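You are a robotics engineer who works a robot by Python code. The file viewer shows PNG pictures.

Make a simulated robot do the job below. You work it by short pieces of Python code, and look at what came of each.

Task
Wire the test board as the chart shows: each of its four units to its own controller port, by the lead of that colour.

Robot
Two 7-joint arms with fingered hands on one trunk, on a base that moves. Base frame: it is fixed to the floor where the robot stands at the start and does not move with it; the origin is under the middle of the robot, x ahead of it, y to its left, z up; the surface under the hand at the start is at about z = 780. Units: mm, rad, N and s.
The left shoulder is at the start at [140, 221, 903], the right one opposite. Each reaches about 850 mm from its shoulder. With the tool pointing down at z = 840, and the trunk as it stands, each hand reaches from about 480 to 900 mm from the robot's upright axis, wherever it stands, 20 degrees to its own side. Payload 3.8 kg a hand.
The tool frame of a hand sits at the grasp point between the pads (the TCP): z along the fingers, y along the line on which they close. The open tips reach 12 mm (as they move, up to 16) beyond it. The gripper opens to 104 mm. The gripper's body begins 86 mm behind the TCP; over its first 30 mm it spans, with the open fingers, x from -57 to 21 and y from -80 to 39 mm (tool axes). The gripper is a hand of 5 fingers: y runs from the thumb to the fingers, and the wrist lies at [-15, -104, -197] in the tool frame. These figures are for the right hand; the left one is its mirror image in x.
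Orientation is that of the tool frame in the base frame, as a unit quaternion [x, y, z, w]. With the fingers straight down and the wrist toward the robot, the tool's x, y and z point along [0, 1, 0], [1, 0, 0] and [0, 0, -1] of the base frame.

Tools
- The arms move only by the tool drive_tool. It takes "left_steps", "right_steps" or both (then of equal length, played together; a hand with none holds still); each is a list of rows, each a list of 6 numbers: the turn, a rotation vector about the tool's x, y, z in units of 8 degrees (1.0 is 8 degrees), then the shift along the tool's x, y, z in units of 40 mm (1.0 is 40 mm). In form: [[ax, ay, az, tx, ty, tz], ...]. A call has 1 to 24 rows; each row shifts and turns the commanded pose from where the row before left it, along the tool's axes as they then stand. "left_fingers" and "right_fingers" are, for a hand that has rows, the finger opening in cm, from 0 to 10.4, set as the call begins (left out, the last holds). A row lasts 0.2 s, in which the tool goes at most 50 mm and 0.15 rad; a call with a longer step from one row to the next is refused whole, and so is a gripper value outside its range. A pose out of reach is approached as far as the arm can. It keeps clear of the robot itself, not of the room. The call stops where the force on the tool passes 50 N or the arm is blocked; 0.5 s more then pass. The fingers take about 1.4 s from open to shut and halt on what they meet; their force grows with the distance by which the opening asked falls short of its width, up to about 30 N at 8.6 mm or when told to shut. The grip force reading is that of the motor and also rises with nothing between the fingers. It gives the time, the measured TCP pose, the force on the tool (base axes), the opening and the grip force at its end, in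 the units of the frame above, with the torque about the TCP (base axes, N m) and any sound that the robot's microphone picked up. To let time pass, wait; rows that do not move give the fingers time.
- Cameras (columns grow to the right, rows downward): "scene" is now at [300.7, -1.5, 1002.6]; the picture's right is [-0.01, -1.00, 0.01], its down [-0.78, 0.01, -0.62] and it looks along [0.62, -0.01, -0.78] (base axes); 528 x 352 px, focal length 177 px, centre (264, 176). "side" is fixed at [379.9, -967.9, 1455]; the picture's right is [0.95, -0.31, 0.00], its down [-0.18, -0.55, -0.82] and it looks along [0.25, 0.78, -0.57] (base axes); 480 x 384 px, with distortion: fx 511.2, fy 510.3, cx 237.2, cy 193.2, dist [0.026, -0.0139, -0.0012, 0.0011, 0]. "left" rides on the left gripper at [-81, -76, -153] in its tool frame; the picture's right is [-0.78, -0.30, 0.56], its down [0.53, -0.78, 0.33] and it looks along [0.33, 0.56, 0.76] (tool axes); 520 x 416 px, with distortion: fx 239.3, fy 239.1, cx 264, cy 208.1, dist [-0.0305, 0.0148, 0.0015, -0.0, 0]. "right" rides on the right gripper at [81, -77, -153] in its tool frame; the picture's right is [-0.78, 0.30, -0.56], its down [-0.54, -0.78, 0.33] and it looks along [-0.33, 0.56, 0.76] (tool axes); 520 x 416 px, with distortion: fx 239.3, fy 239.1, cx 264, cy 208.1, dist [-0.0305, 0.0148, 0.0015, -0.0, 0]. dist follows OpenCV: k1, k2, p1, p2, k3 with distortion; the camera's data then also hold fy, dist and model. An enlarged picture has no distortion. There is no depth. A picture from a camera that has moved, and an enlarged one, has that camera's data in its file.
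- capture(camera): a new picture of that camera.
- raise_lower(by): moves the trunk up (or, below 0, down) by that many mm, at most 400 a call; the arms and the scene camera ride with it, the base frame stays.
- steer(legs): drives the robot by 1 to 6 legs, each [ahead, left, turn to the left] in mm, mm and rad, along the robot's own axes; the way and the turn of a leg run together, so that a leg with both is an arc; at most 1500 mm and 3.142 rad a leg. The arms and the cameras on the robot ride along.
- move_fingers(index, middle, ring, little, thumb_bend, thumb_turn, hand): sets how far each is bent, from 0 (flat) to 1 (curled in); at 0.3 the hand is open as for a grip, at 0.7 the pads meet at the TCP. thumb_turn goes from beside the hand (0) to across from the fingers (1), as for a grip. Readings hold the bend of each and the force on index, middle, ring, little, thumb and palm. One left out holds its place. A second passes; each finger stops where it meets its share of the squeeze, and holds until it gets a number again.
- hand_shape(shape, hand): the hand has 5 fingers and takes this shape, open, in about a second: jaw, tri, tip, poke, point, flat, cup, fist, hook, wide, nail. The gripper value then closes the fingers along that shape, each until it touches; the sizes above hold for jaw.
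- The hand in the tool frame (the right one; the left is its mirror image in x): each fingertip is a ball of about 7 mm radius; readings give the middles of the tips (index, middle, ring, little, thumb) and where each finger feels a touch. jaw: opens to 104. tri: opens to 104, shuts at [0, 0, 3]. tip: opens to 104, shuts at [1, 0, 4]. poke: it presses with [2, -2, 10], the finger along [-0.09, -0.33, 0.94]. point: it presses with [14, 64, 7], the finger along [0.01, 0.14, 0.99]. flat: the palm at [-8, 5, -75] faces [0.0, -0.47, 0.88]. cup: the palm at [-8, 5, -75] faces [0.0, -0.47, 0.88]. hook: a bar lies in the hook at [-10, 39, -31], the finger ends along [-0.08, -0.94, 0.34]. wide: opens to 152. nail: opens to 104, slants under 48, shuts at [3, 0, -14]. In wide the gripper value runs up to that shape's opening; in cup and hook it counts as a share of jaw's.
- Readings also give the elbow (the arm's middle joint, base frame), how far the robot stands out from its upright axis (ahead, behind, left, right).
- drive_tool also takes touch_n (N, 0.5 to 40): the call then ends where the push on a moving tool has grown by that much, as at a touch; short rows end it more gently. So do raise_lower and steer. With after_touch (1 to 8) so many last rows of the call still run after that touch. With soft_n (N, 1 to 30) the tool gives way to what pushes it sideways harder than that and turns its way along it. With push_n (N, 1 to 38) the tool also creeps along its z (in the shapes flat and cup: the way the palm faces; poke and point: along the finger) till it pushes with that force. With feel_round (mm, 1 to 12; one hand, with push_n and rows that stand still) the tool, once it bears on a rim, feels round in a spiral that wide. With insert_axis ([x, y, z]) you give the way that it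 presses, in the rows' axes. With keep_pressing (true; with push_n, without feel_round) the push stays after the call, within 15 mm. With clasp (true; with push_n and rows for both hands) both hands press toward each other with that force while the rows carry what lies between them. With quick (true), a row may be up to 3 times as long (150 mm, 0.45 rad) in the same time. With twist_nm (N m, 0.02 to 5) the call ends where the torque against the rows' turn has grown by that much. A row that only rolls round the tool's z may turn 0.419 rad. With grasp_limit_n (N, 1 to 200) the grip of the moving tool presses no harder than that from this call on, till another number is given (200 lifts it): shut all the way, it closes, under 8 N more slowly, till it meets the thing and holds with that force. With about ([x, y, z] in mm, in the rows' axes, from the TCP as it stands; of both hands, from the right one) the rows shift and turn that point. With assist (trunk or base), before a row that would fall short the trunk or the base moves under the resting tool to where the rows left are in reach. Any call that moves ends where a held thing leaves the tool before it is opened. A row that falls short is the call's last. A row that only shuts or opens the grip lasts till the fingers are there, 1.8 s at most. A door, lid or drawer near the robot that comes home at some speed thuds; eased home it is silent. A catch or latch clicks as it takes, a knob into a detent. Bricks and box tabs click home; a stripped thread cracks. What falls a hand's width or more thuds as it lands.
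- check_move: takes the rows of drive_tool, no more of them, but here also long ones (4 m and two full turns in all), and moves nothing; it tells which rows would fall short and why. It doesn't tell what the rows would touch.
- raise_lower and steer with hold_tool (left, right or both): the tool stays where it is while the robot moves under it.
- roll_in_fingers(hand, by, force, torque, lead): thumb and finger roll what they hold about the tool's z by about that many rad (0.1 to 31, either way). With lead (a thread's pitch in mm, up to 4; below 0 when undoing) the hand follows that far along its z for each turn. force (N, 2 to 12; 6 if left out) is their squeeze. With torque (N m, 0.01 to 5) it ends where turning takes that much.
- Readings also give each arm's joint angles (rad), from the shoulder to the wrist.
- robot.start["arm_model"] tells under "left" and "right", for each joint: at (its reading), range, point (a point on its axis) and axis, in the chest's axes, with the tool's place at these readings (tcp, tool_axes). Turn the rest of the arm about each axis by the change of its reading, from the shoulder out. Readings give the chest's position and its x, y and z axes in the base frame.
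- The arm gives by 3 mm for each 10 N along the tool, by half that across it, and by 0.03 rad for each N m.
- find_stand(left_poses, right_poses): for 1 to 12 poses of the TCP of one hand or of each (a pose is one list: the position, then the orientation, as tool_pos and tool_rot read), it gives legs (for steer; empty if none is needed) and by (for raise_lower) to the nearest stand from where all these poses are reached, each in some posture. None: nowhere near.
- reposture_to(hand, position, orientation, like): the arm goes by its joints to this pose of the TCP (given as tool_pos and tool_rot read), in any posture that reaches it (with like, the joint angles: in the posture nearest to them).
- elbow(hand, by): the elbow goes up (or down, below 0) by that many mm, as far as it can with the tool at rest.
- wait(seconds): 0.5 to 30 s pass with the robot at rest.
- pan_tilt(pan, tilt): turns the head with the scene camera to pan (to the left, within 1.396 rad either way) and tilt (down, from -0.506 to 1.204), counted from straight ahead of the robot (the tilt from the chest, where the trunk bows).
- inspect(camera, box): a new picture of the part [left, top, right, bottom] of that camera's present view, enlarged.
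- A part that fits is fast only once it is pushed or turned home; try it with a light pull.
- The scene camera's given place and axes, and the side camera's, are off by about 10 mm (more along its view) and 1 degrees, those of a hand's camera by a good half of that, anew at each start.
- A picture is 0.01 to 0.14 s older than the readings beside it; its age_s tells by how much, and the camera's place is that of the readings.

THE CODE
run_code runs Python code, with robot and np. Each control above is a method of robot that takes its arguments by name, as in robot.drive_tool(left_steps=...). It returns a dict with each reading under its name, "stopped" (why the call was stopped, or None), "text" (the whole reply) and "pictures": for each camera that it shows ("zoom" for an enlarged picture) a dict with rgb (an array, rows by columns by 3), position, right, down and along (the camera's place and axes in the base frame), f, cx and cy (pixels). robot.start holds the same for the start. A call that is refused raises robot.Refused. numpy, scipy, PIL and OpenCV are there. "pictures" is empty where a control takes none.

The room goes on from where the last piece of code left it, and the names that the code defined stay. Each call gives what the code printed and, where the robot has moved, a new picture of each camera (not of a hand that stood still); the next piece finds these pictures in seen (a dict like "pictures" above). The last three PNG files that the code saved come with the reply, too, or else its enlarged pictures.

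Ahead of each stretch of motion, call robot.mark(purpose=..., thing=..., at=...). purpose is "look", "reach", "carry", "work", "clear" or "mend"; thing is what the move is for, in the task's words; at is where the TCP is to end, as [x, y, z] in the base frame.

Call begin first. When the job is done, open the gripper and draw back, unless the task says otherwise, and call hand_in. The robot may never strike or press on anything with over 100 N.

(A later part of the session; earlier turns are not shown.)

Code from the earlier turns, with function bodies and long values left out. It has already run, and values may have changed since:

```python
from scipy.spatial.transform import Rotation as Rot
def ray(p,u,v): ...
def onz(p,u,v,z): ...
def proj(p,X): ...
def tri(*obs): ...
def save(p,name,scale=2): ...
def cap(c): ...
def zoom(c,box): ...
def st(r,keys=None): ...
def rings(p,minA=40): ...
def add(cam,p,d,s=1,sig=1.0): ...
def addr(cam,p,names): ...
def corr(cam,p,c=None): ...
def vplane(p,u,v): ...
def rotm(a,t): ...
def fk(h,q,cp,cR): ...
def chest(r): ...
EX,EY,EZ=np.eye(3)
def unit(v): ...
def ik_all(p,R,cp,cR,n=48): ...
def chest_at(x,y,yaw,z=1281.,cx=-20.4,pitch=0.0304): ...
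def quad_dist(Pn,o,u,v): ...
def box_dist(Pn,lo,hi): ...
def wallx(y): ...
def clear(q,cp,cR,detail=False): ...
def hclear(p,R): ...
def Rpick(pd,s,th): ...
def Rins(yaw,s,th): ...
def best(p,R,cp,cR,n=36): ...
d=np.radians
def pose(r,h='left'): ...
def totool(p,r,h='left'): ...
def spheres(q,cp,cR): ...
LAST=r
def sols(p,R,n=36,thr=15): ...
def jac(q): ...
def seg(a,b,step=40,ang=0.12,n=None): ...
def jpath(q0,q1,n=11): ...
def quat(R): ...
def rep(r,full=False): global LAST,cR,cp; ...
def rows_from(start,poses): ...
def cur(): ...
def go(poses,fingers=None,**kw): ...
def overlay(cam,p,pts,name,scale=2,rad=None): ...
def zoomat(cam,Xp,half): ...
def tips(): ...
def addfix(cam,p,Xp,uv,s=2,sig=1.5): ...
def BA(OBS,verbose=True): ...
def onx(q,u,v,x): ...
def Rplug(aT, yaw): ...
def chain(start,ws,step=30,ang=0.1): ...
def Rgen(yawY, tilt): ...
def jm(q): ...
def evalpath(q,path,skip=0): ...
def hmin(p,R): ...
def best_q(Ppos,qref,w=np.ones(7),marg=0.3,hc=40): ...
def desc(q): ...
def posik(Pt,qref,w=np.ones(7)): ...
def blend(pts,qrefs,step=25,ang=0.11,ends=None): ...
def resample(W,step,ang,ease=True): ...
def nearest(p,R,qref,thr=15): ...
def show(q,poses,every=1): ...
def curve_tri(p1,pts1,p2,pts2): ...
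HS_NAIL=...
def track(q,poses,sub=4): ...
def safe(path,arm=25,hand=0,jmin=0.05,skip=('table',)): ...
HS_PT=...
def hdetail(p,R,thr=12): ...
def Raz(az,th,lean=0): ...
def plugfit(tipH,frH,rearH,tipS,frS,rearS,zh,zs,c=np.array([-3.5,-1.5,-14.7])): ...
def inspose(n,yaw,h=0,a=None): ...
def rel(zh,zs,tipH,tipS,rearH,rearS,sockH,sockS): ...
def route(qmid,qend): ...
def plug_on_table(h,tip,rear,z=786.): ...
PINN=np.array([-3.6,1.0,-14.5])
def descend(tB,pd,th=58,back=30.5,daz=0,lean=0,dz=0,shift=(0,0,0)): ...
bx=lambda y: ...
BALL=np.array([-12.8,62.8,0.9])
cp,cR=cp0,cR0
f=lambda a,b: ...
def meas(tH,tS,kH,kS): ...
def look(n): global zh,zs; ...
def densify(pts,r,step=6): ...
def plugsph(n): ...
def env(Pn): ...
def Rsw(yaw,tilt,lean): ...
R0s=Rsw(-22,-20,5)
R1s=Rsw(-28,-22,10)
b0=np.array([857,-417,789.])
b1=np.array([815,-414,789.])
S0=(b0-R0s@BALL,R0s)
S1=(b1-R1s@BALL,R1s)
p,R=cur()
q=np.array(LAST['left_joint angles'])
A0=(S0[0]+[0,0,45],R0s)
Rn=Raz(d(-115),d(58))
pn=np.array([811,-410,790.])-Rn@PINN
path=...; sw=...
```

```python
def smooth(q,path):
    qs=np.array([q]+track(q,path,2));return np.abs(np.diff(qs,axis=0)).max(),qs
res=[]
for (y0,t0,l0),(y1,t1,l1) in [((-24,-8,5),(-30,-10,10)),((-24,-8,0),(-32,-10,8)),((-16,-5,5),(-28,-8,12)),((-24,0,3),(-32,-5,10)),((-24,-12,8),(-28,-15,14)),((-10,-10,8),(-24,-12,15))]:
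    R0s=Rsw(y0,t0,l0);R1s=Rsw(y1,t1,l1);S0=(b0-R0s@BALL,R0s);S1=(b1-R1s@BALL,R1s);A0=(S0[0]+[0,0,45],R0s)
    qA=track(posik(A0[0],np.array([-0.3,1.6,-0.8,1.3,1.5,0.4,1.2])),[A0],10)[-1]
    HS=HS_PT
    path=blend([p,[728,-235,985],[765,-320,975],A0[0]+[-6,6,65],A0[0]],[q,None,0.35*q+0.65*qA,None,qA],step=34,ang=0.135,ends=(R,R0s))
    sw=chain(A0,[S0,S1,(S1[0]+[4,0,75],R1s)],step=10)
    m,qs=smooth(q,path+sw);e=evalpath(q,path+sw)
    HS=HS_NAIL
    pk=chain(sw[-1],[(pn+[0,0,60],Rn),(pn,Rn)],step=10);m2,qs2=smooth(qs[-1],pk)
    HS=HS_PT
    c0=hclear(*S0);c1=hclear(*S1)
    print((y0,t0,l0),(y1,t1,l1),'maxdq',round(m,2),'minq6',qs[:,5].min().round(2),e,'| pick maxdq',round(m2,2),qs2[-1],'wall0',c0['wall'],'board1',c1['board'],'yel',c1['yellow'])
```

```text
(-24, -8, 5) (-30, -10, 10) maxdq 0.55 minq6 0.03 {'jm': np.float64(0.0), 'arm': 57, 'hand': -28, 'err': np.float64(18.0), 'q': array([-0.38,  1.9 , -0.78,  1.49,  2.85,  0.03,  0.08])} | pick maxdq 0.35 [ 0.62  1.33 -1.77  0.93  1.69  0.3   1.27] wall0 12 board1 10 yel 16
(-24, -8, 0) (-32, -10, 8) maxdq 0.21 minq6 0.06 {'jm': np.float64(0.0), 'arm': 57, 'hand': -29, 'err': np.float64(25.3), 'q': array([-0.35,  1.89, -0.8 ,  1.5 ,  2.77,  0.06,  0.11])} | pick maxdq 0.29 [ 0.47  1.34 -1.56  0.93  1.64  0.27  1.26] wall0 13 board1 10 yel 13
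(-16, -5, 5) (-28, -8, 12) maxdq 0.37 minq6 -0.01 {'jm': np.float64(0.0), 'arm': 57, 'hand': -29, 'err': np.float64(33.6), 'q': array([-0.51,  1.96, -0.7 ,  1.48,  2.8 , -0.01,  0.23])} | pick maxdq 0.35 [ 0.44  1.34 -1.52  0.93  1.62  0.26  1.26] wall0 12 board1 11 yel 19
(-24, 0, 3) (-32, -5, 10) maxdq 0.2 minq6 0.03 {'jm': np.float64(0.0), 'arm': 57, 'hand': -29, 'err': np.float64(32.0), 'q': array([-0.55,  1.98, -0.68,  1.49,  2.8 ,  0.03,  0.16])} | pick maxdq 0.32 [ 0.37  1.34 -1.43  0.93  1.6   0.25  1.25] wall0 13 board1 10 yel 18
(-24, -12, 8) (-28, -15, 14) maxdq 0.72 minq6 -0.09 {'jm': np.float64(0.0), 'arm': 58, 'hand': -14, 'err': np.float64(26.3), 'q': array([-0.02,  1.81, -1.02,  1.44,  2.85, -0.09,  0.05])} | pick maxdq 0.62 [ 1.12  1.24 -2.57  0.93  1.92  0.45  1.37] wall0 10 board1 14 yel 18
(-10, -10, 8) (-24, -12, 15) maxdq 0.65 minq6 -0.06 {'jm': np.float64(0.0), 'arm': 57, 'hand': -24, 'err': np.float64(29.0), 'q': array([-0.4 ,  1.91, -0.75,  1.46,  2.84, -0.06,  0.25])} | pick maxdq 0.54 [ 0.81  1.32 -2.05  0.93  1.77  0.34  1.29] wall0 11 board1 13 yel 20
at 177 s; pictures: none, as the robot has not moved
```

```python
def fam(p_,R_,n=120):
    o=[]
    for c,qq in sols(p_,R_,n,thr=20):
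        if qq[4]+qq[6]>1.0 and -1.15<qq[0]<1.5 and qq[2]<1: o.append((fk('left',qq,cp,cR)[2][3],c,qq))
    o.sort(key=lambda x:x[0][1]);last=None
    for el,c,qq in o:
        key=(round(el[1]/18),qq[5]>0)
        if key!=last: print('  el',el.round(),int(c),qq)
        last=key
R0s=Rsw(-22,-20,8);S0=(b0-R0s@BALL,R0s);print('sweep0');fam(*S0)
print('pick');fam(pn,Rn)
```

```text
sweep0
  el [ 624. -131. 1247.] 100 [ 1.29  1.46 -2.42  1.13  1.81  0.07  1.16]
  el [ 625. -112. 1236.] 97 [ 0.36  1.49 -1.36  1.13  0.66 -0.02  2.18]
  el [ 625.  -93. 1224.] 91 [-0.34  1.44 -0.53  1.13  1.35 -0.09  1.35]
  el [ 622.  -77. 1210.] 83 [-0.53  1.36 -0.22  1.13  1.35 -0.17  1.21]
  el [ 617.  -63. 1194.] 73 [-0.58  1.27 -0.04  1.13  1.31 -0.24  1.12]
  el [ 604.  -44. 1164.] 48 [-0.56  1.12  0.15  1.13  1.21 -0.37  0.98]
pick
  el [ 605. -174. 1210.] 70 [ 1.11  1.24 -2.54  0.93  1.91  0.44  1.36]
  el [ 606. -168. 1209.] 69 [ 1.06  1.26 -2.45  0.93  1.88  0.42  1.34]
  el [ 611. -152. 1205.] 67 [ 0.86  1.31 -2.12  0.93  1.78  0.35  1.3 ]
  el [ 613. -130. 1196.] 64 [ 0.46  1.34 -1.55  0.93  1.63  0.26  1.26]
  el [ 613. -114. 1188.] 61 [ 0.16  1.32 -1.12  0.93  1.48  0.2   1.26]
  el [ 609.  -96. 1173.] 51 [-0.12  1.26 -0.66  0.93  1.15  0.11  1.41]
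  el [ 603.  -80. 1157.] 35 [-0.26  1.17 -0.35  0.93  0.06  0.06  2.31]
  el [ 601.  -77. 1153.] 31 [-0.28  1.15 -0.29  0.93  2.77 -0.06 -0.44]
  el [ 601.  -77. 1153.] 31 [-0.28  1.15 -0.29  0.93 -0.38  0.06  2.7 ]
  el [ 598.  -74. 1148.] 27 [-0.29  1.12 -0.23  0.93  2.43 -0.07 -0.15]
  el [ 598.  -74. 1148.] 27 [-0.29  1.12 -0.23  0.93 -0.72  0.07  2.99]
  el [ 596.  -71. 1144.] 23 [-0.3   1.1  -0.17  0.93  2.19 -0.09  0.04]
at 177 s; pictures: none, as the robot has not moved
```

```python
HS=HS_PT
qstart=np.array([0.3,1.6,-1.4,1.2,1.6,0.3,1.2]);res=[]
for y0 in (-10,-18,-26,-34):
  for t0 in (-22,-28,-34):
    for l0 in (-8,-4,0):
      for dy,dl in ((-8,6),(-14,8),(-4,10)):
        R0s=Rsw(y0,t0,l0);R1s=Rsw(y0+dy,t0,l0+dl);S0=(b0-R0s@BALL,R0s);S1=(b1-R1s@BALL,R1s)
        c0=hclear(*S0);c1=hclear(*S1);cm=min(min(c[k] for k in('wall','board','parts')) for c in(c0,c1));cy=min(c0['yellow'],c1['yellow']);ct=min(c0['table'],c1['table'])
        if cm<7 or cy<0 or ct<6: continue
        A0=(S0[0]+[0,0,45],R0s);qA=track(posik(A0[0],qstart),[A0],10)[-1]
        m,qs=smooth(qA,chain(A0,[S0,S1,(S1[0]+[4,0,75],R1s)],step=14))
        res.append((round(qs[:,5].min(),2),round(qs[:,4].max(),2),round(m,2),(y0,t0,l0,dy,dl),cm,cy,ct,qA))
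res.sort(key=lambda x:-x[0])
for x in res[:12]: print(x)
```

```text
(np.float64(0.35), np.float64(1.72), np.float64(0.15), (-26, -34, 0, -4, 10), 8, 2, 6, array([ 0.28,  1.57, -1.42,  1.22,  1.72,  0.35,  1.19]))
(np.float64(0.34), np.float64(2.39), np.float64(0.33), (-26, -28, -8, -14, 8), 7, 0, 10, array([ 0.29,  1.58, -1.4 ,  1.32,  2.39,  0.37,  0.37]))
(np.float64(0.3), np.float64(2.24), np.float64(0.38), (-26, -28, -4, -14, 8), 12, 7, 12, array([ 0.3 ,  1.6 , -1.39,  1.3 ,  2.24,  0.3 ,  0.56]))
(np.float64(0.28), np.float64(2.24), np.float64(0.18), (-26, -28, -4, -8, 6), 12, 0, 12, array([ 0.3 ,  1.6 , -1.39,  1.3 ,  2.24,  0.3 ,  0.56]))
(np.float64(0.27), np.float64(2.29), np.float64(0.42), (-34, -22, -8, -14, 8), 11, 13, 15, array([ 0.3 ,  1.6 , -1.38,  1.3 ,  2.29,  0.27,  0.3 ]))
(np.float64(0.24), np.float64(2.69), np.float64(0.48), (-18, -28, 0, -14, 8), 12, 3, 12, array([ 0.29,  1.61, -1.34,  1.36,  2.69,  0.28,  0.24]))
(np.float64(0.24), np.float64(2.29), np.float64(0.2), (-34, -22, -8, -8, 6), 11, 6, 15, array([ 0.3 ,  1.6 , -1.38,  1.3 ,  2.29,  0.27,  0.3 ]))
(np.float64(0.23), np.float64(2.77), np.float64(0.44), (-26, -22, -8, -14, 8), 12, 0, 14, array([ 0.29,  1.6 , -1.34,  1.37,  2.77,  0.36, -0.08]))
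(np.float64(0.23), np.float64(2.24), np.float64(0.21), (-26, -28, -4, -4, 10), 12, 1, 12, array([ 0.3 ,  1.6 , -1.39,  1.3 ,  2.24,  0.3 ,  0.56]))
(np.float64(0.23), np.float64(1.99), np.float64(0.2), (-26, -28, 0, -8, 6), 11, 6, 12, array([ 0.31,  1.6 , -1.39,  1.27,  1.99,  0.23,  0.85]))
(np.float64(0.23), np.float64(1.99), np.float64(0.41), (-26, -28, 0, -14, 8), 11, 15, 12, array([ 0.31,  1.6 , -1.39,  1.27,  1.99,  0.23,  0.85]))
(np.float64(0.23), np.float64(1.99), np.float64(0.23), (-26, -28, 0, -4, 10), 11, 7, 12, array([ 0.31,  1.6 , -1.39,  1.27,  1.99,  0.23,  0.85]))
at 177 s; pictures: none, as the robot has not moved
```

```python
R0s=Rsw(-26,-30,0);R1s=Rsw(-33,-30,8);S0=(b0-R0s@BALL,R0s);S1=(b1-R1s@BALL,R1s);A0=(S0[0]+[0,0,35],R0s)
qA=track(posik(A0[0],qstart),[A0],10)[-1];print(qA)
p,R=cur();q=np.array(LAST['left_joint angles'])
path=blend([p,[742,-228,975],[775,-320,968],A0[0]+[-6,6,70],A0[0]],[q,None,0.35*q+0.65*qA,None,qA],step=34,ang=0.135,ends=(R,R0s))
qs=show(q,path+chain(A0,[S0,S1],step=12),2);print(len(path))
```

```text
[ 0.29  1.56 -1.4   1.22  1.85  0.28  1.01]
0 [ 708. -196.  927.] [-0.01  1.82 -1.82  1.8   1.61  1.56 -1.21] el [ 628.  -84. 1328.] chart 61 hand chart 38 pin -178 -86 err 0.0
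2 [ 726. -209.  960.] [-0.01  1.94 -1.78  1.81  1.58  1.52 -0.88] el [ 620.  -86. 1363.] chart 76 hand chart 42 pin -174 -73 err 0.0
4 [ 742. -227.  975.] [-0.01  2.02 -1.73  1.81  1.59  1.44 -0.54] el [ 613.  -88. 1384.] chart 90 hand chart 39 pin -173 -59 err 0.0
6 [ 754. -254.  974.] [ 0.    2.04 -1.65  1.78  1.63  1.31 -0.24] el [ 611.  -89. 1389.] chart 96 hand chart 15 pin -169 -46 err 0.0
8 [ 765. -290.  972.] [ 0.02  2.03 -1.56  1.74  1.67  1.17  0.03] el [ 612.  -89. 1387.] chart 103 hand chart 15 pin -163 -33 err 0.0
10 [ 776. -322.  968.] [ 0.04  2.01 -1.47  1.69  1.72  1.01  0.28] el [ 614.  -90. 1382.] chart 113 hand chart 31 pin -157 -21 err 0.0
12 [ 786. -347.  947.] [ 0.05  1.95 -1.39  1.62  1.77  0.83  0.49] el [ 619.  -92. 1365.] chart 117 hand wall 44 pin -149 -11 err 0.0
14 [ 795. -366.  913.] [ 0.06  1.85 -1.31  1.51  1.81  0.64  0.67] el [ 626.  -95. 1336.] wall 116 hand wall 26 pin -141 -2 err 0.0
16 [ 801. -375.  875.] [ 0.08  1.74 -1.26  1.4   1.83  0.46  0.84] el [ 630.  -97. 1304.] wall 112 hand wall 15 pin -130 3 err 0.0
18 [ 805. -379.  832.] [ 0.1   1.6  -1.22  1.26  1.84  0.31  0.98] el [ 630. -101. 1266.] chart 101 hand wall 12 pin -120 7 err 0.0
20 [ 806. -379.  807.] [ 0.11  1.52 -1.21  1.18  1.82  0.27  1.03] el [ 627. -103. 1242.] yellow 87 hand wall 11 pin -117 8 err 0.0
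22 [ 806. -379.  783.] [ 0.12  1.43 -1.21  1.08  1.73  0.27  1.09] el [ 622. -105. 1217.] yellow 64 hand wall 11 pin -117 8 err 0.0
24 [ 787. -375.  787.] [ 0.12  1.46 -1.24  1.11  1.43  0.31  1.4 ] el [ 624. -104. 1225.] yellow 68 hand yellow 10 pin -120 10 err 0.0
26 [ 768. -370.  790.] [ 0.14  1.48 -1.28  1.12  1.19  0.36  1.64] el [ 625. -103. 1230.] yellow 71 hand yellow 6 pin -122 12 err 0.0
20
at 177 s; pictures: none, as the robot has not moved
```

```python
path=blend([p,[755,-228,975],[788,-320,968],A0[0]+[-3,6,70],A0[0]],[q,None,0.35*q+0.65*qA,None,qA],step=34,ang=0.135,ends=(R,R0s))
print(min((hclear(*w)['chart'] for w in path)),min((hclear(*w)['yellow'] for w in path)))
safe(path,arm=25,hand=9)
robot.mark(purpose='reach',thing='red lead, right plug (lies too near the wall to pinch)',at=[float(v) for v in S0[0]])
r=robot.hand_shape(shape='point',hand='left');rep(r)
r=go(path);print(tips())
zs=zoomat('side',np.array([835,-410,800.]),40);save(zs,'/tmp/b.png');zh=cap('left');save(zh,'/tmp/a.png')
```

```text
22 38
check: rows 20 arm 62 hand 11 jm 0.53 err 0.0 q_end [ 0.11  1.56 -1.22  1.22  1.85  0.28  1.01]
t 178.5 stop None | p [ 703.1 -193.7  918.5] F [1.1, 0.3, -0.4] w 0.0 g 0.1 ff [0.1, 0.1, 0.1, 0.1, 0.0, 0.0]
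   q [-0.01  1.79 -1.82  1.79  1.62  1.57 -1.29] el [631.3, -84.2, 1313.1] chart 57 hand chart 38 chest [ 118.8  -26.9 1284.2]
t 183.6 stop None | p [ 806.  -378.9  816.7] F [-0.1, -0.1, -0.1] w 0.0 g 0.0 ff [0.0, 0.0, 0.0, 0.0, 0.0, 0.0]
   q [ 0.13  1.56 -1.24  1.22  1.85  0.27  1.  ] el [627.4, -105.7, 1254.3] chart 97 hand wall 10 chest [ 118.8  -27.  1284.2]
    {"left joints allow a turn about the tool's z of": [0.873, 0.0]}
{'idx': array([ 857.3 , -417.14,  824.  ]), 'mid': array([ 815.99, -342.62,  860.75]), 'ring': array([ 820.09, -327.01,  858.61]), 'lit': array([ 826.69, -315.82,  856.27]), 'thumb': array([ 833.34, -393.99,  848.91])}
at 184 s; pictures: scene, left, side, b.png, a.png
```

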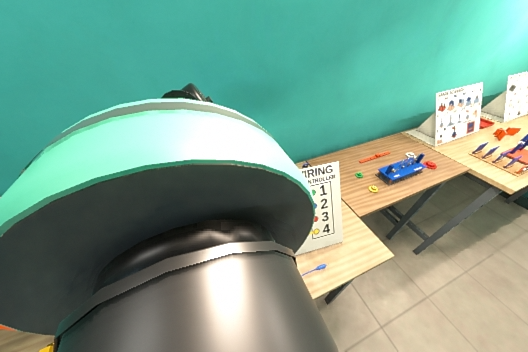

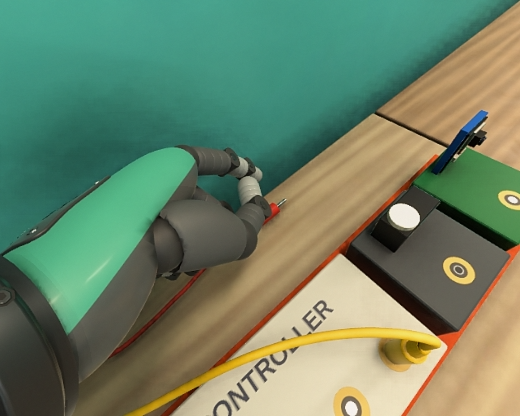

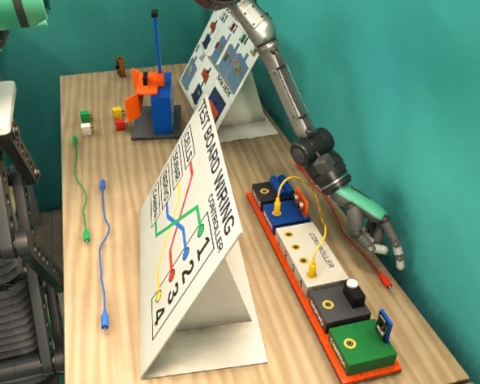

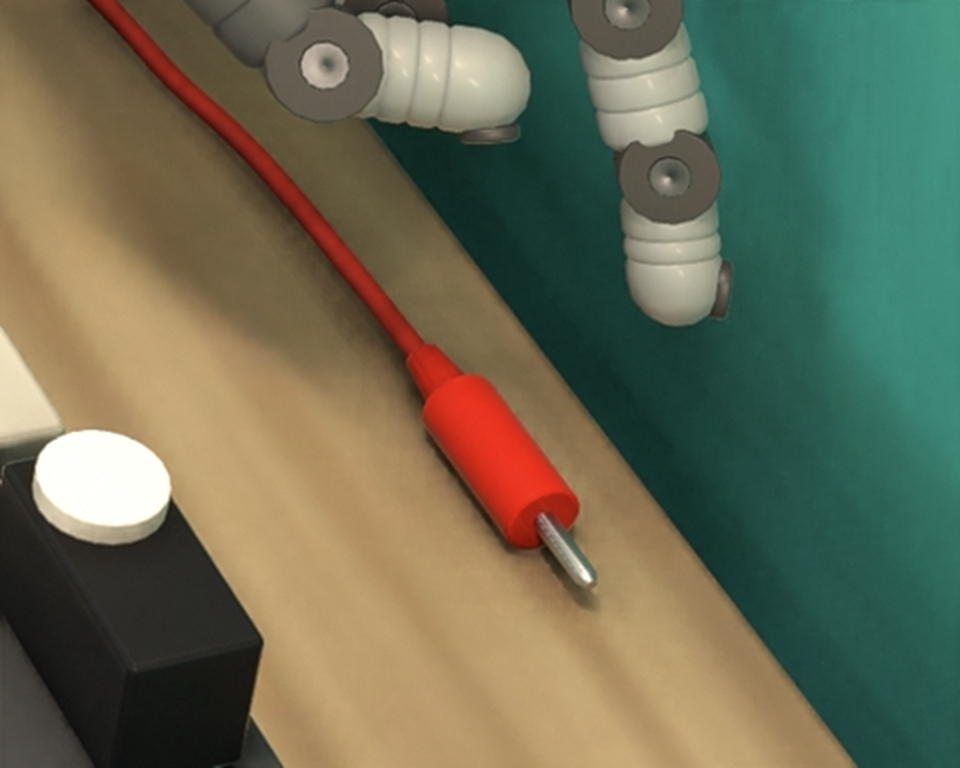

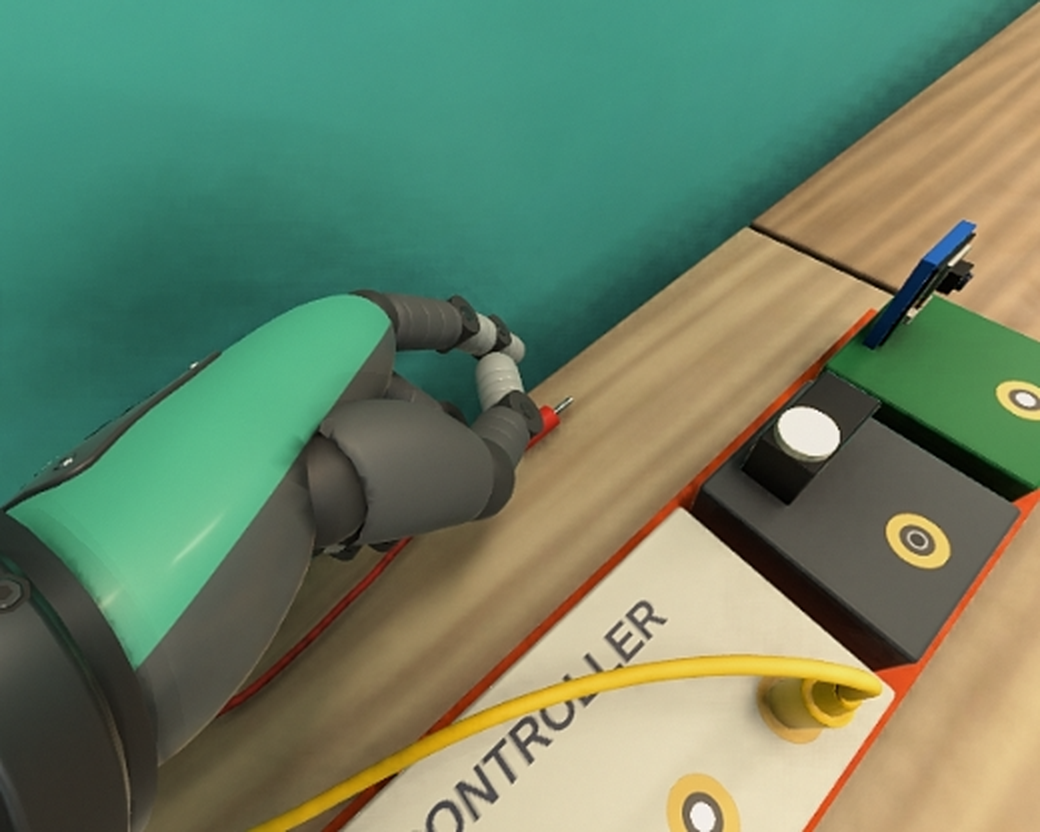

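```python
p,R=cur()
S0b=(S0[0]+[-1,0,0],R0s);S1b=(S1[0]+[2,0,0],R1s)
path=chain((p,R),[S0b],step=9)+chain(S0b,[S1b],step=5)
robot.mark(purpose='work',thing='draw the red plug away from the wall with the index finger',at=[float(v) for v in S1b[0]])
r=go(path,touch_n=5);print(tips())
zs=zoomat('side',np.array([820,-410,795.]),40);save(zs,'/tmp/b.png');zh=cap('left');save(zh,'/tmp/a.png')
```

```text
t 187.2 stop None | p [ 770.7 -372.4  792.6] F [0.6, 0.5, -0.4] w 0.0 g 0.1 ff [0.2, 0.0, 0.0, 0.0, 0.0, 0.0]
   q [ 0.15  1.49 -1.29  1.12  1.18  0.36  1.66] el [626.9, -103.1, 1229.5] yellow 74 hand yellow 9 chest [ 118.8  -27.  1284.2]
    {"left joints allow a turn about the tool's z of": [0.698, -0.175]}
{'idx': array([ 817.71, -416.4 ,  793.5 ]), 'mid': array([ 790.93, -337.37,  834.07]), 'ring': array([ 796.48, -322.35,  831.05]), 'lit': array([ 803.94, -312.04,  827.59]), 'thumb': array([ 800.35, -390.48,  821.01])}
at 187 s; pictures: scene, left, side, b.png, a.png
```

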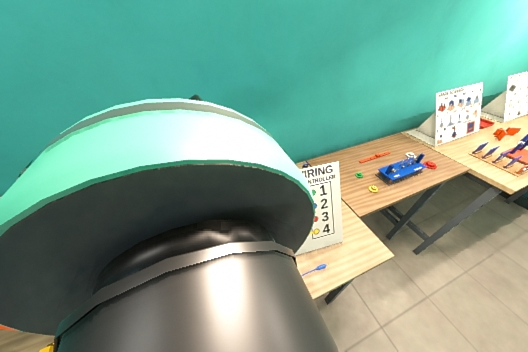

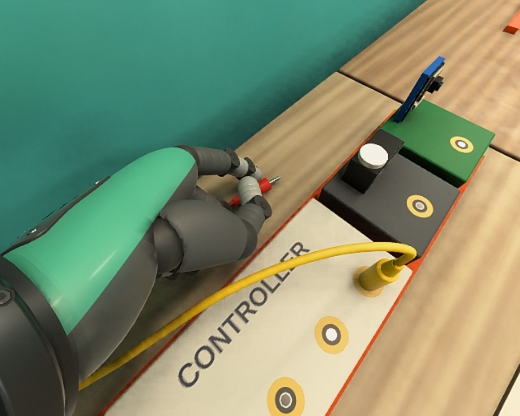

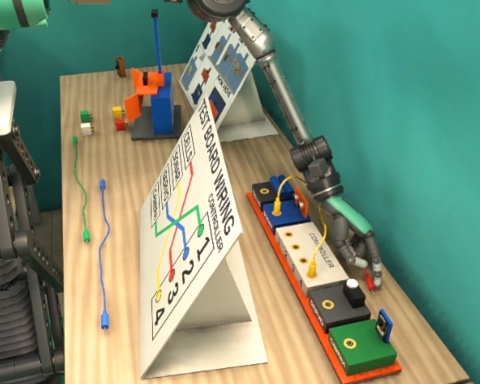

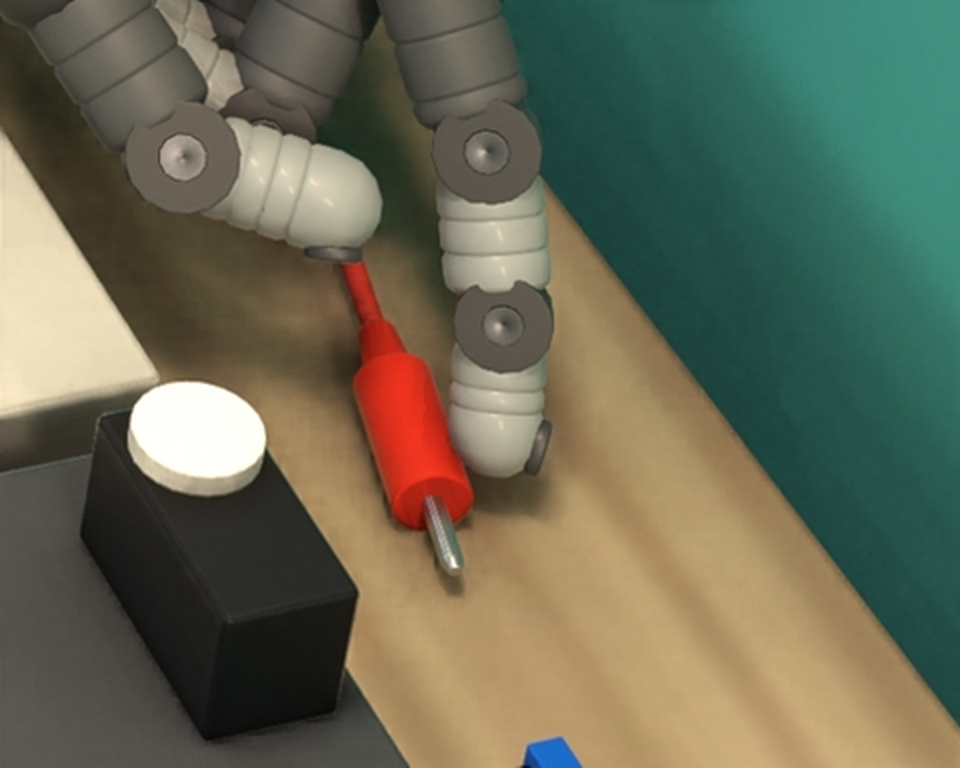

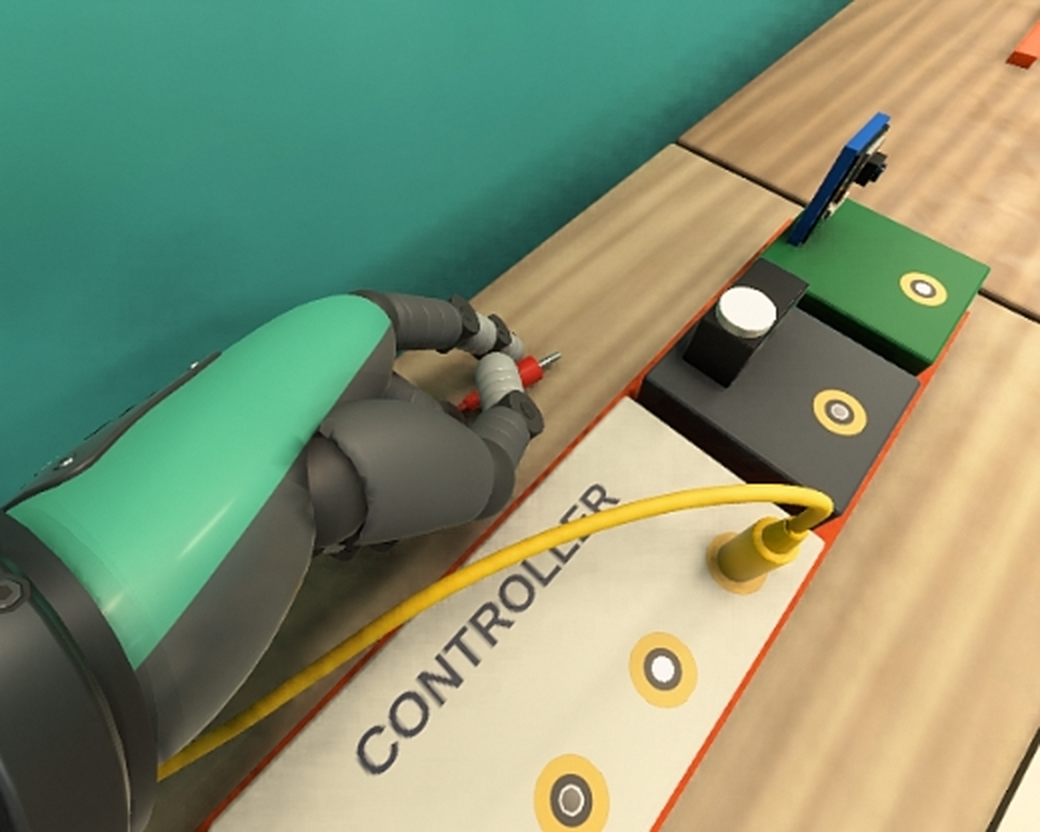

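```python
tR,pdR=plug_on_table(corr('side',zs),(456,570),(377,327));print('pinch',tR-30.5*pdR)
```

```text
tip [ 802.71 -434.02  786.  ] len 50.2 az -107.0
pinch [ 811.63 -404.85  786.  ]
at 187 s; pictures: none, as the robot has not moved
```

```python
p,R=cur();b=p+R@BALL
R2=rotm(EY,d(-3))@R;P2=(b+[-6.5,0,-1.5]-R2@BALL,R2)
print(hclear(*P2))
r=go(seg((p,R),P2,n=3),touch_n=5)
p,R=cur()
U=(pn+[-6,4,62],Rn)
print(pn)
path=chain((p,R),[(p+[3,-1,14],R)],step=7)
r=go(path)
zs=zoomat('side',np.array([820,-410,795.]),40);save(zs,'/tmp/b.png')
```

```text
{'chart': 125, 'gusset': 112, 'wall': 43, 'table': 12, 'board': 9, 'parts': 13, 'chart2': 348, 'scanner': 418, 'yellow': 0}
t 188.9 stop None | p [ 763.5 -371.4  789.4] F [0.5, -0.2, 0.7] w 0.0 g 0.1 ff [0.0, 0.1, 0.0, 0.0, 0.0, 0.0]
   q [ 0.12  1.5  -1.27  1.18  1.43  0.35  1.38] el [627.0, -102.5, 1233.6] yellow 70 hand yellow 0 chest [ 118.8  -27.  1284.2]
    {"left joints allow a turn about the tool's z of": [0.698, -0.175]}
[ 808.14 -413.77  775.8 ]
t 189.9 stop None | p [ 766.6 -372.9  802.7] F [0.3, 0.1, 0.5] w 0.0 g 0.1 ff [0.0, 0.1, 0.0, 0.1, 0.0, 0.0]
   q [ 0.12  1.54 -1.26  1.22  1.42  0.34  1.4 ] el [628.7, -102.9, 1244.4] yellow 84 hand yellow 13 chest [ 118.8  -27.  1284.2]
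    {"left joints allow a turn about the tool's z of": [0.873, -0.175]}
at 190 s; pictures: scene, left, side, b.png
```

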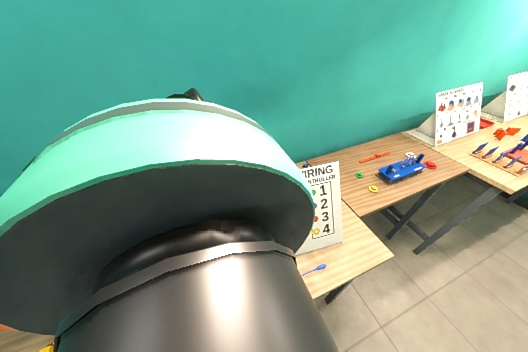

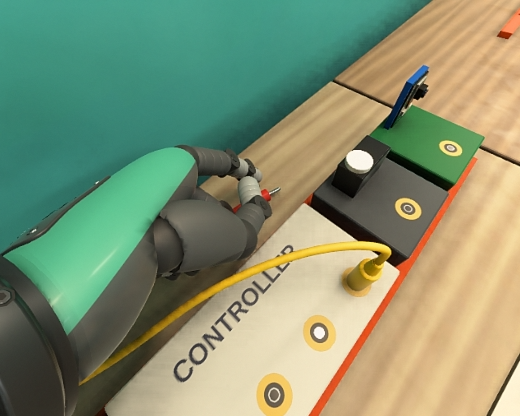

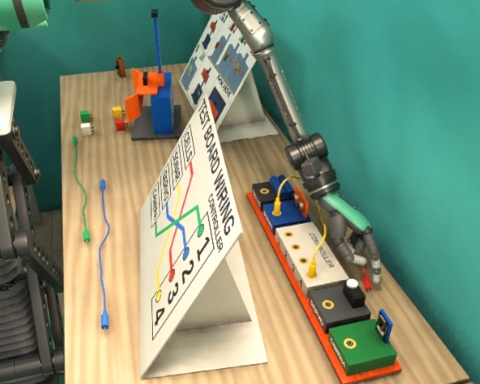

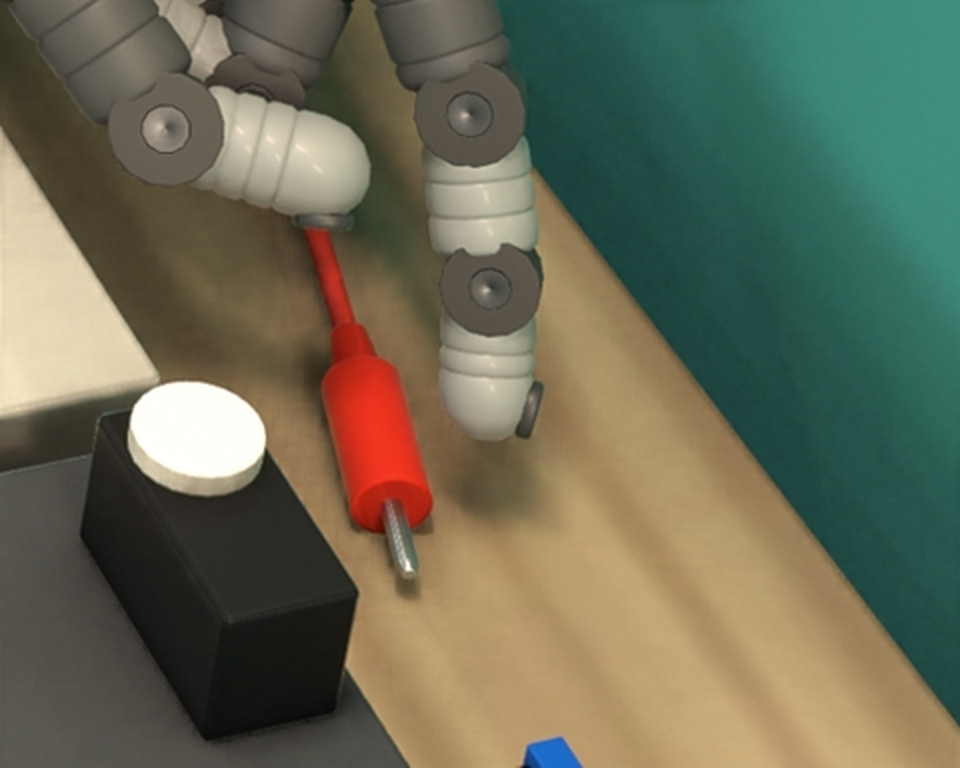

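```python
tR,pdR=plug_on_table(corr('side',zs),(409,573),(347,329));g=tR-30.5*pdR;print('pinch',g)
HS=HS_NAIL
az0=np.degrees(np.arctan2(pdR[1],pdR[0]))
for daz in (0,-5,-10,-15):
  for lean in (-8,-4,0,4):
    for th in (58,63):
        Rn=Raz(d(az0+daz),d(th),d(lean));pn=np.array([g[0],g[1],790.])-Rn@PINN;c=hclear(pn,Rn)
        print(daz,lean,th,{k:c[k] for k in('wall','board','yellow','table')},(Rn[:,1]).round(2))
```

```text
tip [ 795.91 -432.38  786.  ] len 50.4 az -109.6
pinch [ 806.17 -403.66  786.  ]
0 -8 58 {'wall': 18, 'board': -7, 'yellow': -15, 'table': -1} [ 0.93 -0.33  0.14]
0 -8 63 {'wall': 18, 'board': -8, 'yellow': -12, 'table': 0} [ 0.93 -0.33  0.14]
0 -4 58 {'wall': 16, 'board': -5, 'yellow': -11, 'table': 2} [ 0.94 -0.34  0.07]
0 -4 63 {'wall': 17, 'board': -6, 'yellow': -8, 'table': 2} [ 0.94 -0.34  0.07]
0 0 58 {'wall': 15, 'board': -2, 'yellow': -6, 'table': 2} [ 0.94 -0.34  0.  ]
0 0 63 {'wall': 15, 'board': -2, 'yellow': -4, 'table': 2} [ 0.94 -0.34  0.  ]
0 4 58 {'wall': 14, 'board': 1, 'yellow': -1, 'table': 0} [ 0.94 -0.34 -0.07]
0 4 63 {'wall': 14, 'board': 1, 'yellow': 2, 'table': 0} [ 0.94 -0.34 -0.07]
-5 -8 58 {'wall': 18, 'board': -3, 'yellow': -13, 'table': -1} [ 0.9  -0.41  0.14]
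-5 -8 63 {'wall': 19, 'board': -5, 'yellow': -11, 'table': 0} [ 0.9  -0.41  0.14]
-5 -4 58 {'wall': 16, 'board': -1, 'yellow': -8, 'table': 2} [ 0.91 -0.42  0.07]
-5 -4 63 {'wall': 17, 'board': -2, 'yellow': -6, 'table': 2} [ 0.91 -0.42  0.07]
-5 0 58 {'wall': 14, 'board': 1, 'yellow': -2, 'table': 2} [ 0.91 -0.42 -0.  ]
-5 0 63 {'wall': 15, 'board': 1, 'yellow': 0, 'table': 2} [ 0.91 -0.42  0.  ]
-5 4 58 {'wall': 12, 'board': 3, 'yellow': 4, 'table': 0} [ 0.91 -0.42 -0.07]
-5 4 63 {'wall': 12, 'board': 3, 'yellow': 6, 'table': 0} [ 0.91 -0.42 -0.07]
-10 -8 58 {'wall': 13, 'board': 0, 'yellow': -10, 'table': -1} [ 0.86 -0.49  0.14]
-10 -8 63 {'wall': 15, 'board': -1, 'yellow': -8, 'table': 0} [ 0.86 -0.49  0.14]
-10 -4 58 {'wall': 11, 'board': 2, 'yellow': -4, 'table': 2} [ 0.87 -0.49  0.07]
-10 -4 63 {'wall': 13, 'board': 1, 'yellow': -2, 'table': 2} [ 0.87 -0.49  0.07]
-10 0 58 {'wall': 9, 'board': 4, 'yellow': 2, 'table': 2} [ 0.87 -0.49 -0.  ]
-10 0 63 {'wall': 10, 'board': 4, 'yellow': 4, 'table': 2} [ 0.87 -0.49  0.  ]
-10 4 58 {'wall': 7, 'board': 5, 'yellow': 9, 'table': 0} [ 0.87 -0.49 -0.07]
-10 4 63 {'wall': 8, 'board': 5, 'yellow': 11, 'table': 0} [ 0.87 -0.49 -0.07]
-15 -8 58 {'wall': 9, 'board': 4, 'yellow': -6, 'table': -1} [ 0.81 -0.56  0.14]
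-15 -8 63 {'wall': 11, 'board': 3, 'yellow': -4, 'table': 0} [ 0.81 -0.56  0.14]
-15 -4 58 {'wall': 6, 'board': 6, 'yellow': 1, 'table': 2} [ 0.82 -0.57  0.07]
-15 -4 63 {'wall': 8, 'board': 4, 'yellow': 3, 'table': 2} [ 0.82 -0.57  0.07]
-15 0 58 {'wall': 4, 'board': 6, 'yellow': 8, 'table': 2} [ 0.82 -0.57  0.  ]
-15 0 63 {'wall': 6, 'board': 6, 'yellow': 9, 'table': 2} [ 0.82 -0.57  0.  ]
-15 4 58 {'wall': 2, 'board': 7, 'yellow': 15, 'table': 0} [ 0.82 -0.57 -0.07]
-15 4 63 {'wall': 4, 'board': 6, 'yellow': 16, 'table': 0} [ 0.82 -0.57 -0.07]
at 190 s; pictures: none, as the robot has not moved
```

```python
Rn=Raz(d(az0-6),d(59),d(2));pn=np.array([g[0],g[1],790.])-Rn@PINN;print(pn,hclear(pn,Rn))
p,R=cur();HS=HS_PT
U=(np.array([792,-418,893.]),Rn)
path=resample([(p,R)]+chain((p,R),[(p+[6,-8,45],R@Rot.from_rotvec(Rot.from_matrix(R.T@Rn).as_rotvec()*0.4).as_matrix()),U],step=8),26,0.1)
show(LAST['left_joint angles'],path,1);safe(path,hand=8)
robot.mark(purpose='reach',thing='red lead, right plug',at=[float(v) for v in pn])
r=go(path)
r=robot.hand_shape(shape='nail',hand='left');rep(r)
HS=HS_NAIL
p,R=cur();H=(pn+[0,0,42],Rn)
path=[(p+[1,1,-3],Rn),(p+[2,2,-8],Rn),(p+[3,3,-15],Rn)]+seg((p+[3,3,-15],Rn),H,n=5)
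safe(path,hand=4)
r=go(path,fingers=2.4)
zs=zoomat('side',np.array([810,-410,800.]),40);save(zs,'/tmp/b.png');zh=zoom('left',[200,150,360,290]);save(zh,'/tmp/a.png')
```

```text
[ 802.92 -406.96  775.76] {'chart': 159, 'gusset': 133, 'wall': 12, 'table': 1, 'board': 3, 'parts': 29, 'chart2': 387, 'scanner': 459, 'yellow': 2}
0 [ 768. -375.  813.] [ 0.12  1.58 -1.26  1.26  1.49  0.33  1.34] el [ 629. -101. 1257.] chart 92 hand yellow 20 pin -122 11 err 0.0
1 [ 770. -378.  832.] [ 0.12  1.64 -1.26  1.33  1.6   0.31  1.26] el [ 630.  -99. 1275.] chart 99 hand yellow 33 pin -121 10 err 0.0
2 [ 775. -386.  853.] [ 0.14  1.69 -1.24  1.39  1.71  0.27  1.17] el [ 631.  -98. 1292.] chart 106 hand wall 36 pin -120 10 err 0.0
3 [ 783. -400.  871.] [ 0.16  1.72 -1.21  1.4   1.84  0.2   1.06] el [ 630.  -98. 1301.] chart 114 hand wall 30 pin -118 10 err 0.0
4 [ 789. -412.  885.] [ 0.15  1.74 -1.16  1.41  2.    0.16  0.91] el [ 630.  -98. 1307.] wall 116 hand wall 25 pin -117 9 err 0.0
5 [ 792. -418.  893.] [ 0.12  1.75 -1.1   1.41  2.12  0.14  0.8 ] el [ 629. -100. 1310.] wall 116 hand wall 21 pin -116 9 err 0.0
check: rows 6 arm 92 hand 20 jm 0.74 err 0.0 q_end [ 0.12  1.75 -1.1   1.41  2.12  0.14  0.8 ]
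t 191.6 stop None | p [ 791.8 -417.7  892. ] F [0.2, 0.3, 0.4] w 0.0 g 0.0 ff [0.0, 0.1, 0.0, 0.0, 0.0, 0.1]
   q [ 0.1   1.75 -1.09  1.41  2.14  0.14  0.79] el [627.4, -101.1, 1312.1] wall 116 hand wall 22 chest [ 118.8  -27.  1284.2]
    {"left joints allow a turn about the tool's z of": [0.0, 0.0]}
t 192.5 stop None | p [ 791.6 -417.5  891.8] F [0.3, -1.2, 0.1] w 98.2 g 0.1 ff [0.1, 0.1, 0.1, 0.1, 0.0, 0.0]
   q [ 0.1   1.75 -1.09  1.41  2.14  0.14  0.79] el [627.4, -101.1, 1312.1] wall 116 hand wall 22 chest [ 118.8  -27.  1284.2]
check: rows 8 arm 99 hand 11 jm 0.82 err 0.0 q_end [ 0.16  1.51 -1.17  1.15  1.68  0.17  1.15]
t 194.6 stop None | p [ 803.1 -409.3  817. ] F [0.6, 0.0, -0.6] w 23.6 g 0.1 ff [0.1, 0.0, 0.0, 0.1, 0.0, 0.0]
   q [ 0.14  1.51 -1.14  1.15  1.7   0.16  1.12] el [625.2, -106.4, 1241.1] chart 99 hand board 11 chest [ 119.   -27.1 1284.2]
    {"left joints allow a turn about the tool's z of": [0.873, 0.0]}
at 195 s; pictures: scene, left, side, b.png, a.png
```

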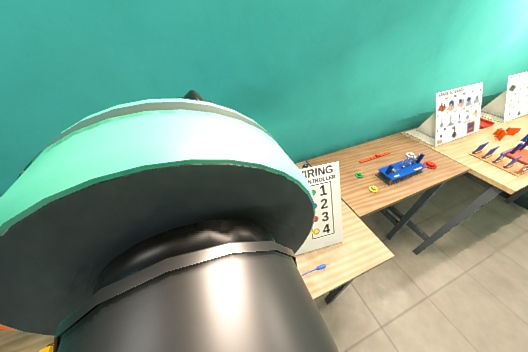

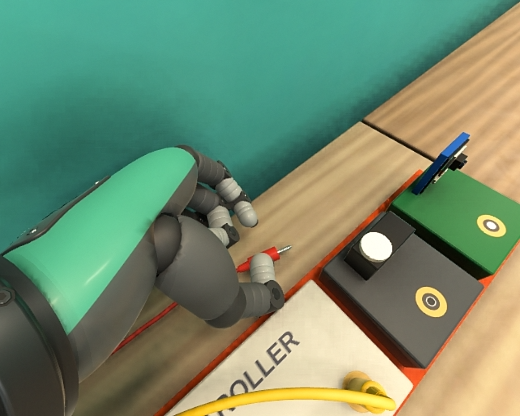

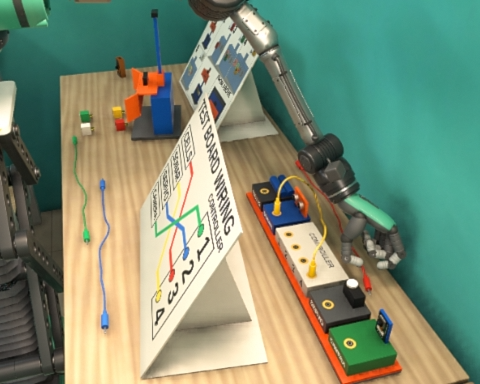

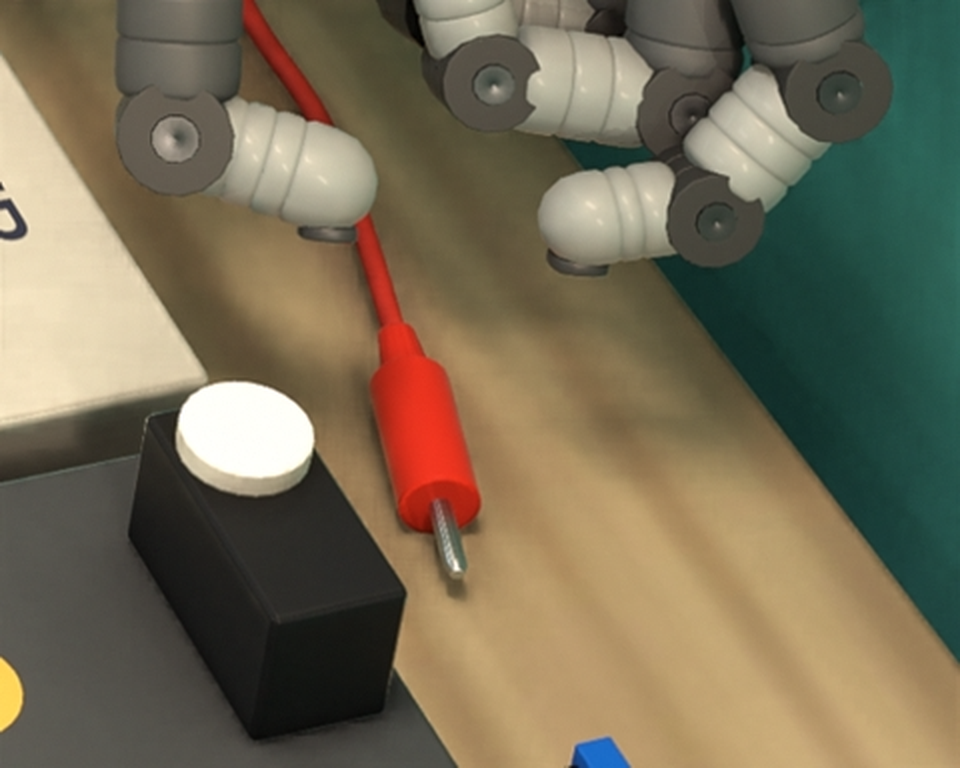

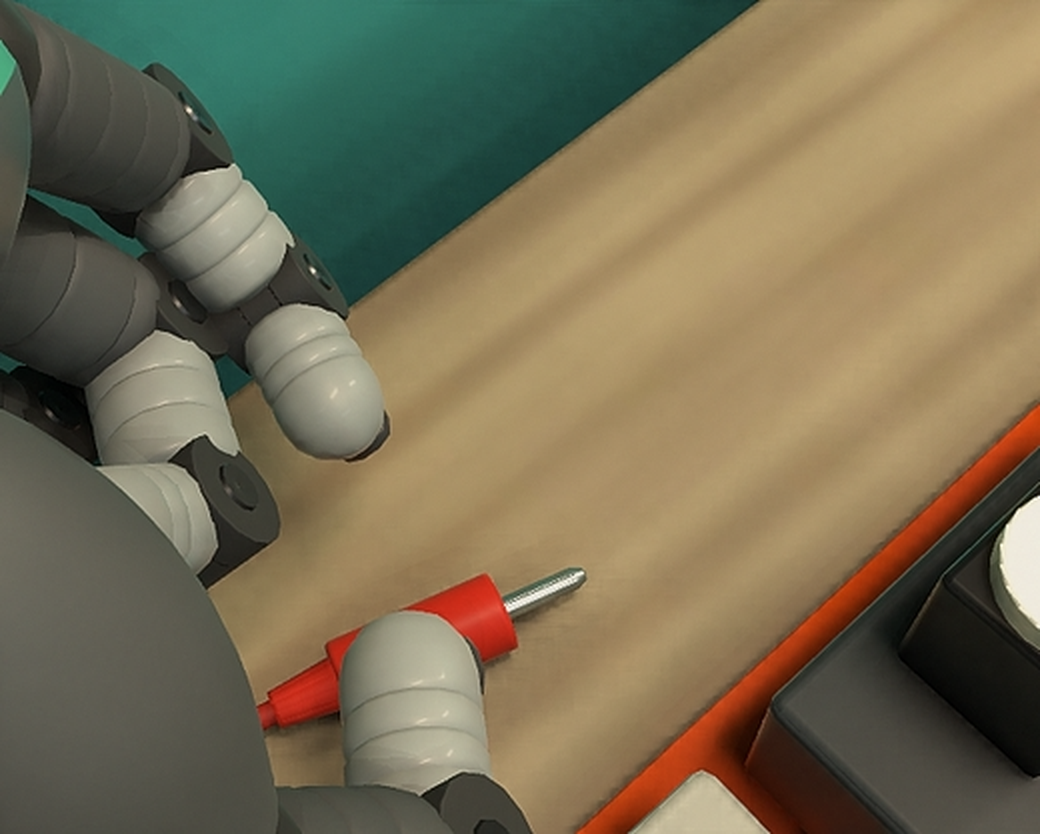

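```python
tH,pdH=plug_on_table(corr('left',zh),(586,574),(271,709));tS,pdS=plug_on_table(corr('side',zs),(458,573),(396,329))
print(tri((corr('left',zh),586/2-.25,574/2-.25),(corr('side',zs),458/2-.25,573/2-.25)))
print(tH-30.5*pdH,tS-30.5*pdS);p,R=cur();print(p+R@PINN,tips())
```

```text
tip [ 795.84 -433.03  786.  ] len 49.9 az -110.4
tip [ 796.02 -432.42  786.  ] len 50.4 az -109.7
(array([ 795.69, -432.85,  786.55]), [0.0, 0.0])
[ 806.48 -404.45  786.  ] [ 806.28 -403.7   786.  ]
[ 806.32 -406.01  831.25] {'idx': array([ 822.88, -412.55,  829.65]), 'mid': array([ 814.55, -379.24,  853.17]), 'ring': array([ 819.5 , -361.71,  852.68]), 'lit': array([ 824.1 , -349.97,  851.71]), 'thumb': array([ 787.59, -395.36,  831.77])}
at 195 s; pictures: none, as the robot has not moved
```

```python
path=descend(tH,pdH,th=59,daz=-5,lean=2,back=30.0);print(path[-1][0],hclear(path[-2][0],path[-2][1]))
r=go(path,touch_n=3)
zs=zoomat('side',np.array([810,-410,800.]),40);save(zs,'/tmp/b.png');zh=zoom('left',[200,150,360,290]);save(zh,'/tmp/a.png')
```

```text
[ 803.07 -408.23  771.76] {'chart': 159, 'gusset': 133, 'wall': 12, 'table': 0, 'board': 3, 'parts': 30, 'chart2': 388, 'scanner': 460, 'yellow': 1}
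t 196.6 stop stopped in row 6 (left hand): the force on the tool changed by as much as was asked; the commanded pose now lies on the row's line, as far along as the tool got | p [ 803.6 -406.7  789.6] F [4.0, -0.8, -1.0] w 24.8 g 0.1 ff [0.0, 0.0, 0.1, 0.2, 3.6, 0.0]
   q [ 0.15  1.41 -1.15  1.04  1.52  0.18  1.27] el [618.7, -108.9, 1212.4] yellow 79 hand board 4 chest [ 119.4  -27.2 1284.2]
    {"left joints allow a turn about the tool's z of": [0.698, 0.0], 'stopped in row 6 (left hand)': "the force on the tool changed by as much as was asked; the commanded pose now lies on the row's line, as far along as the tool got"}
at 197 s; pictures: scene, left, side, b.png, a.png
```

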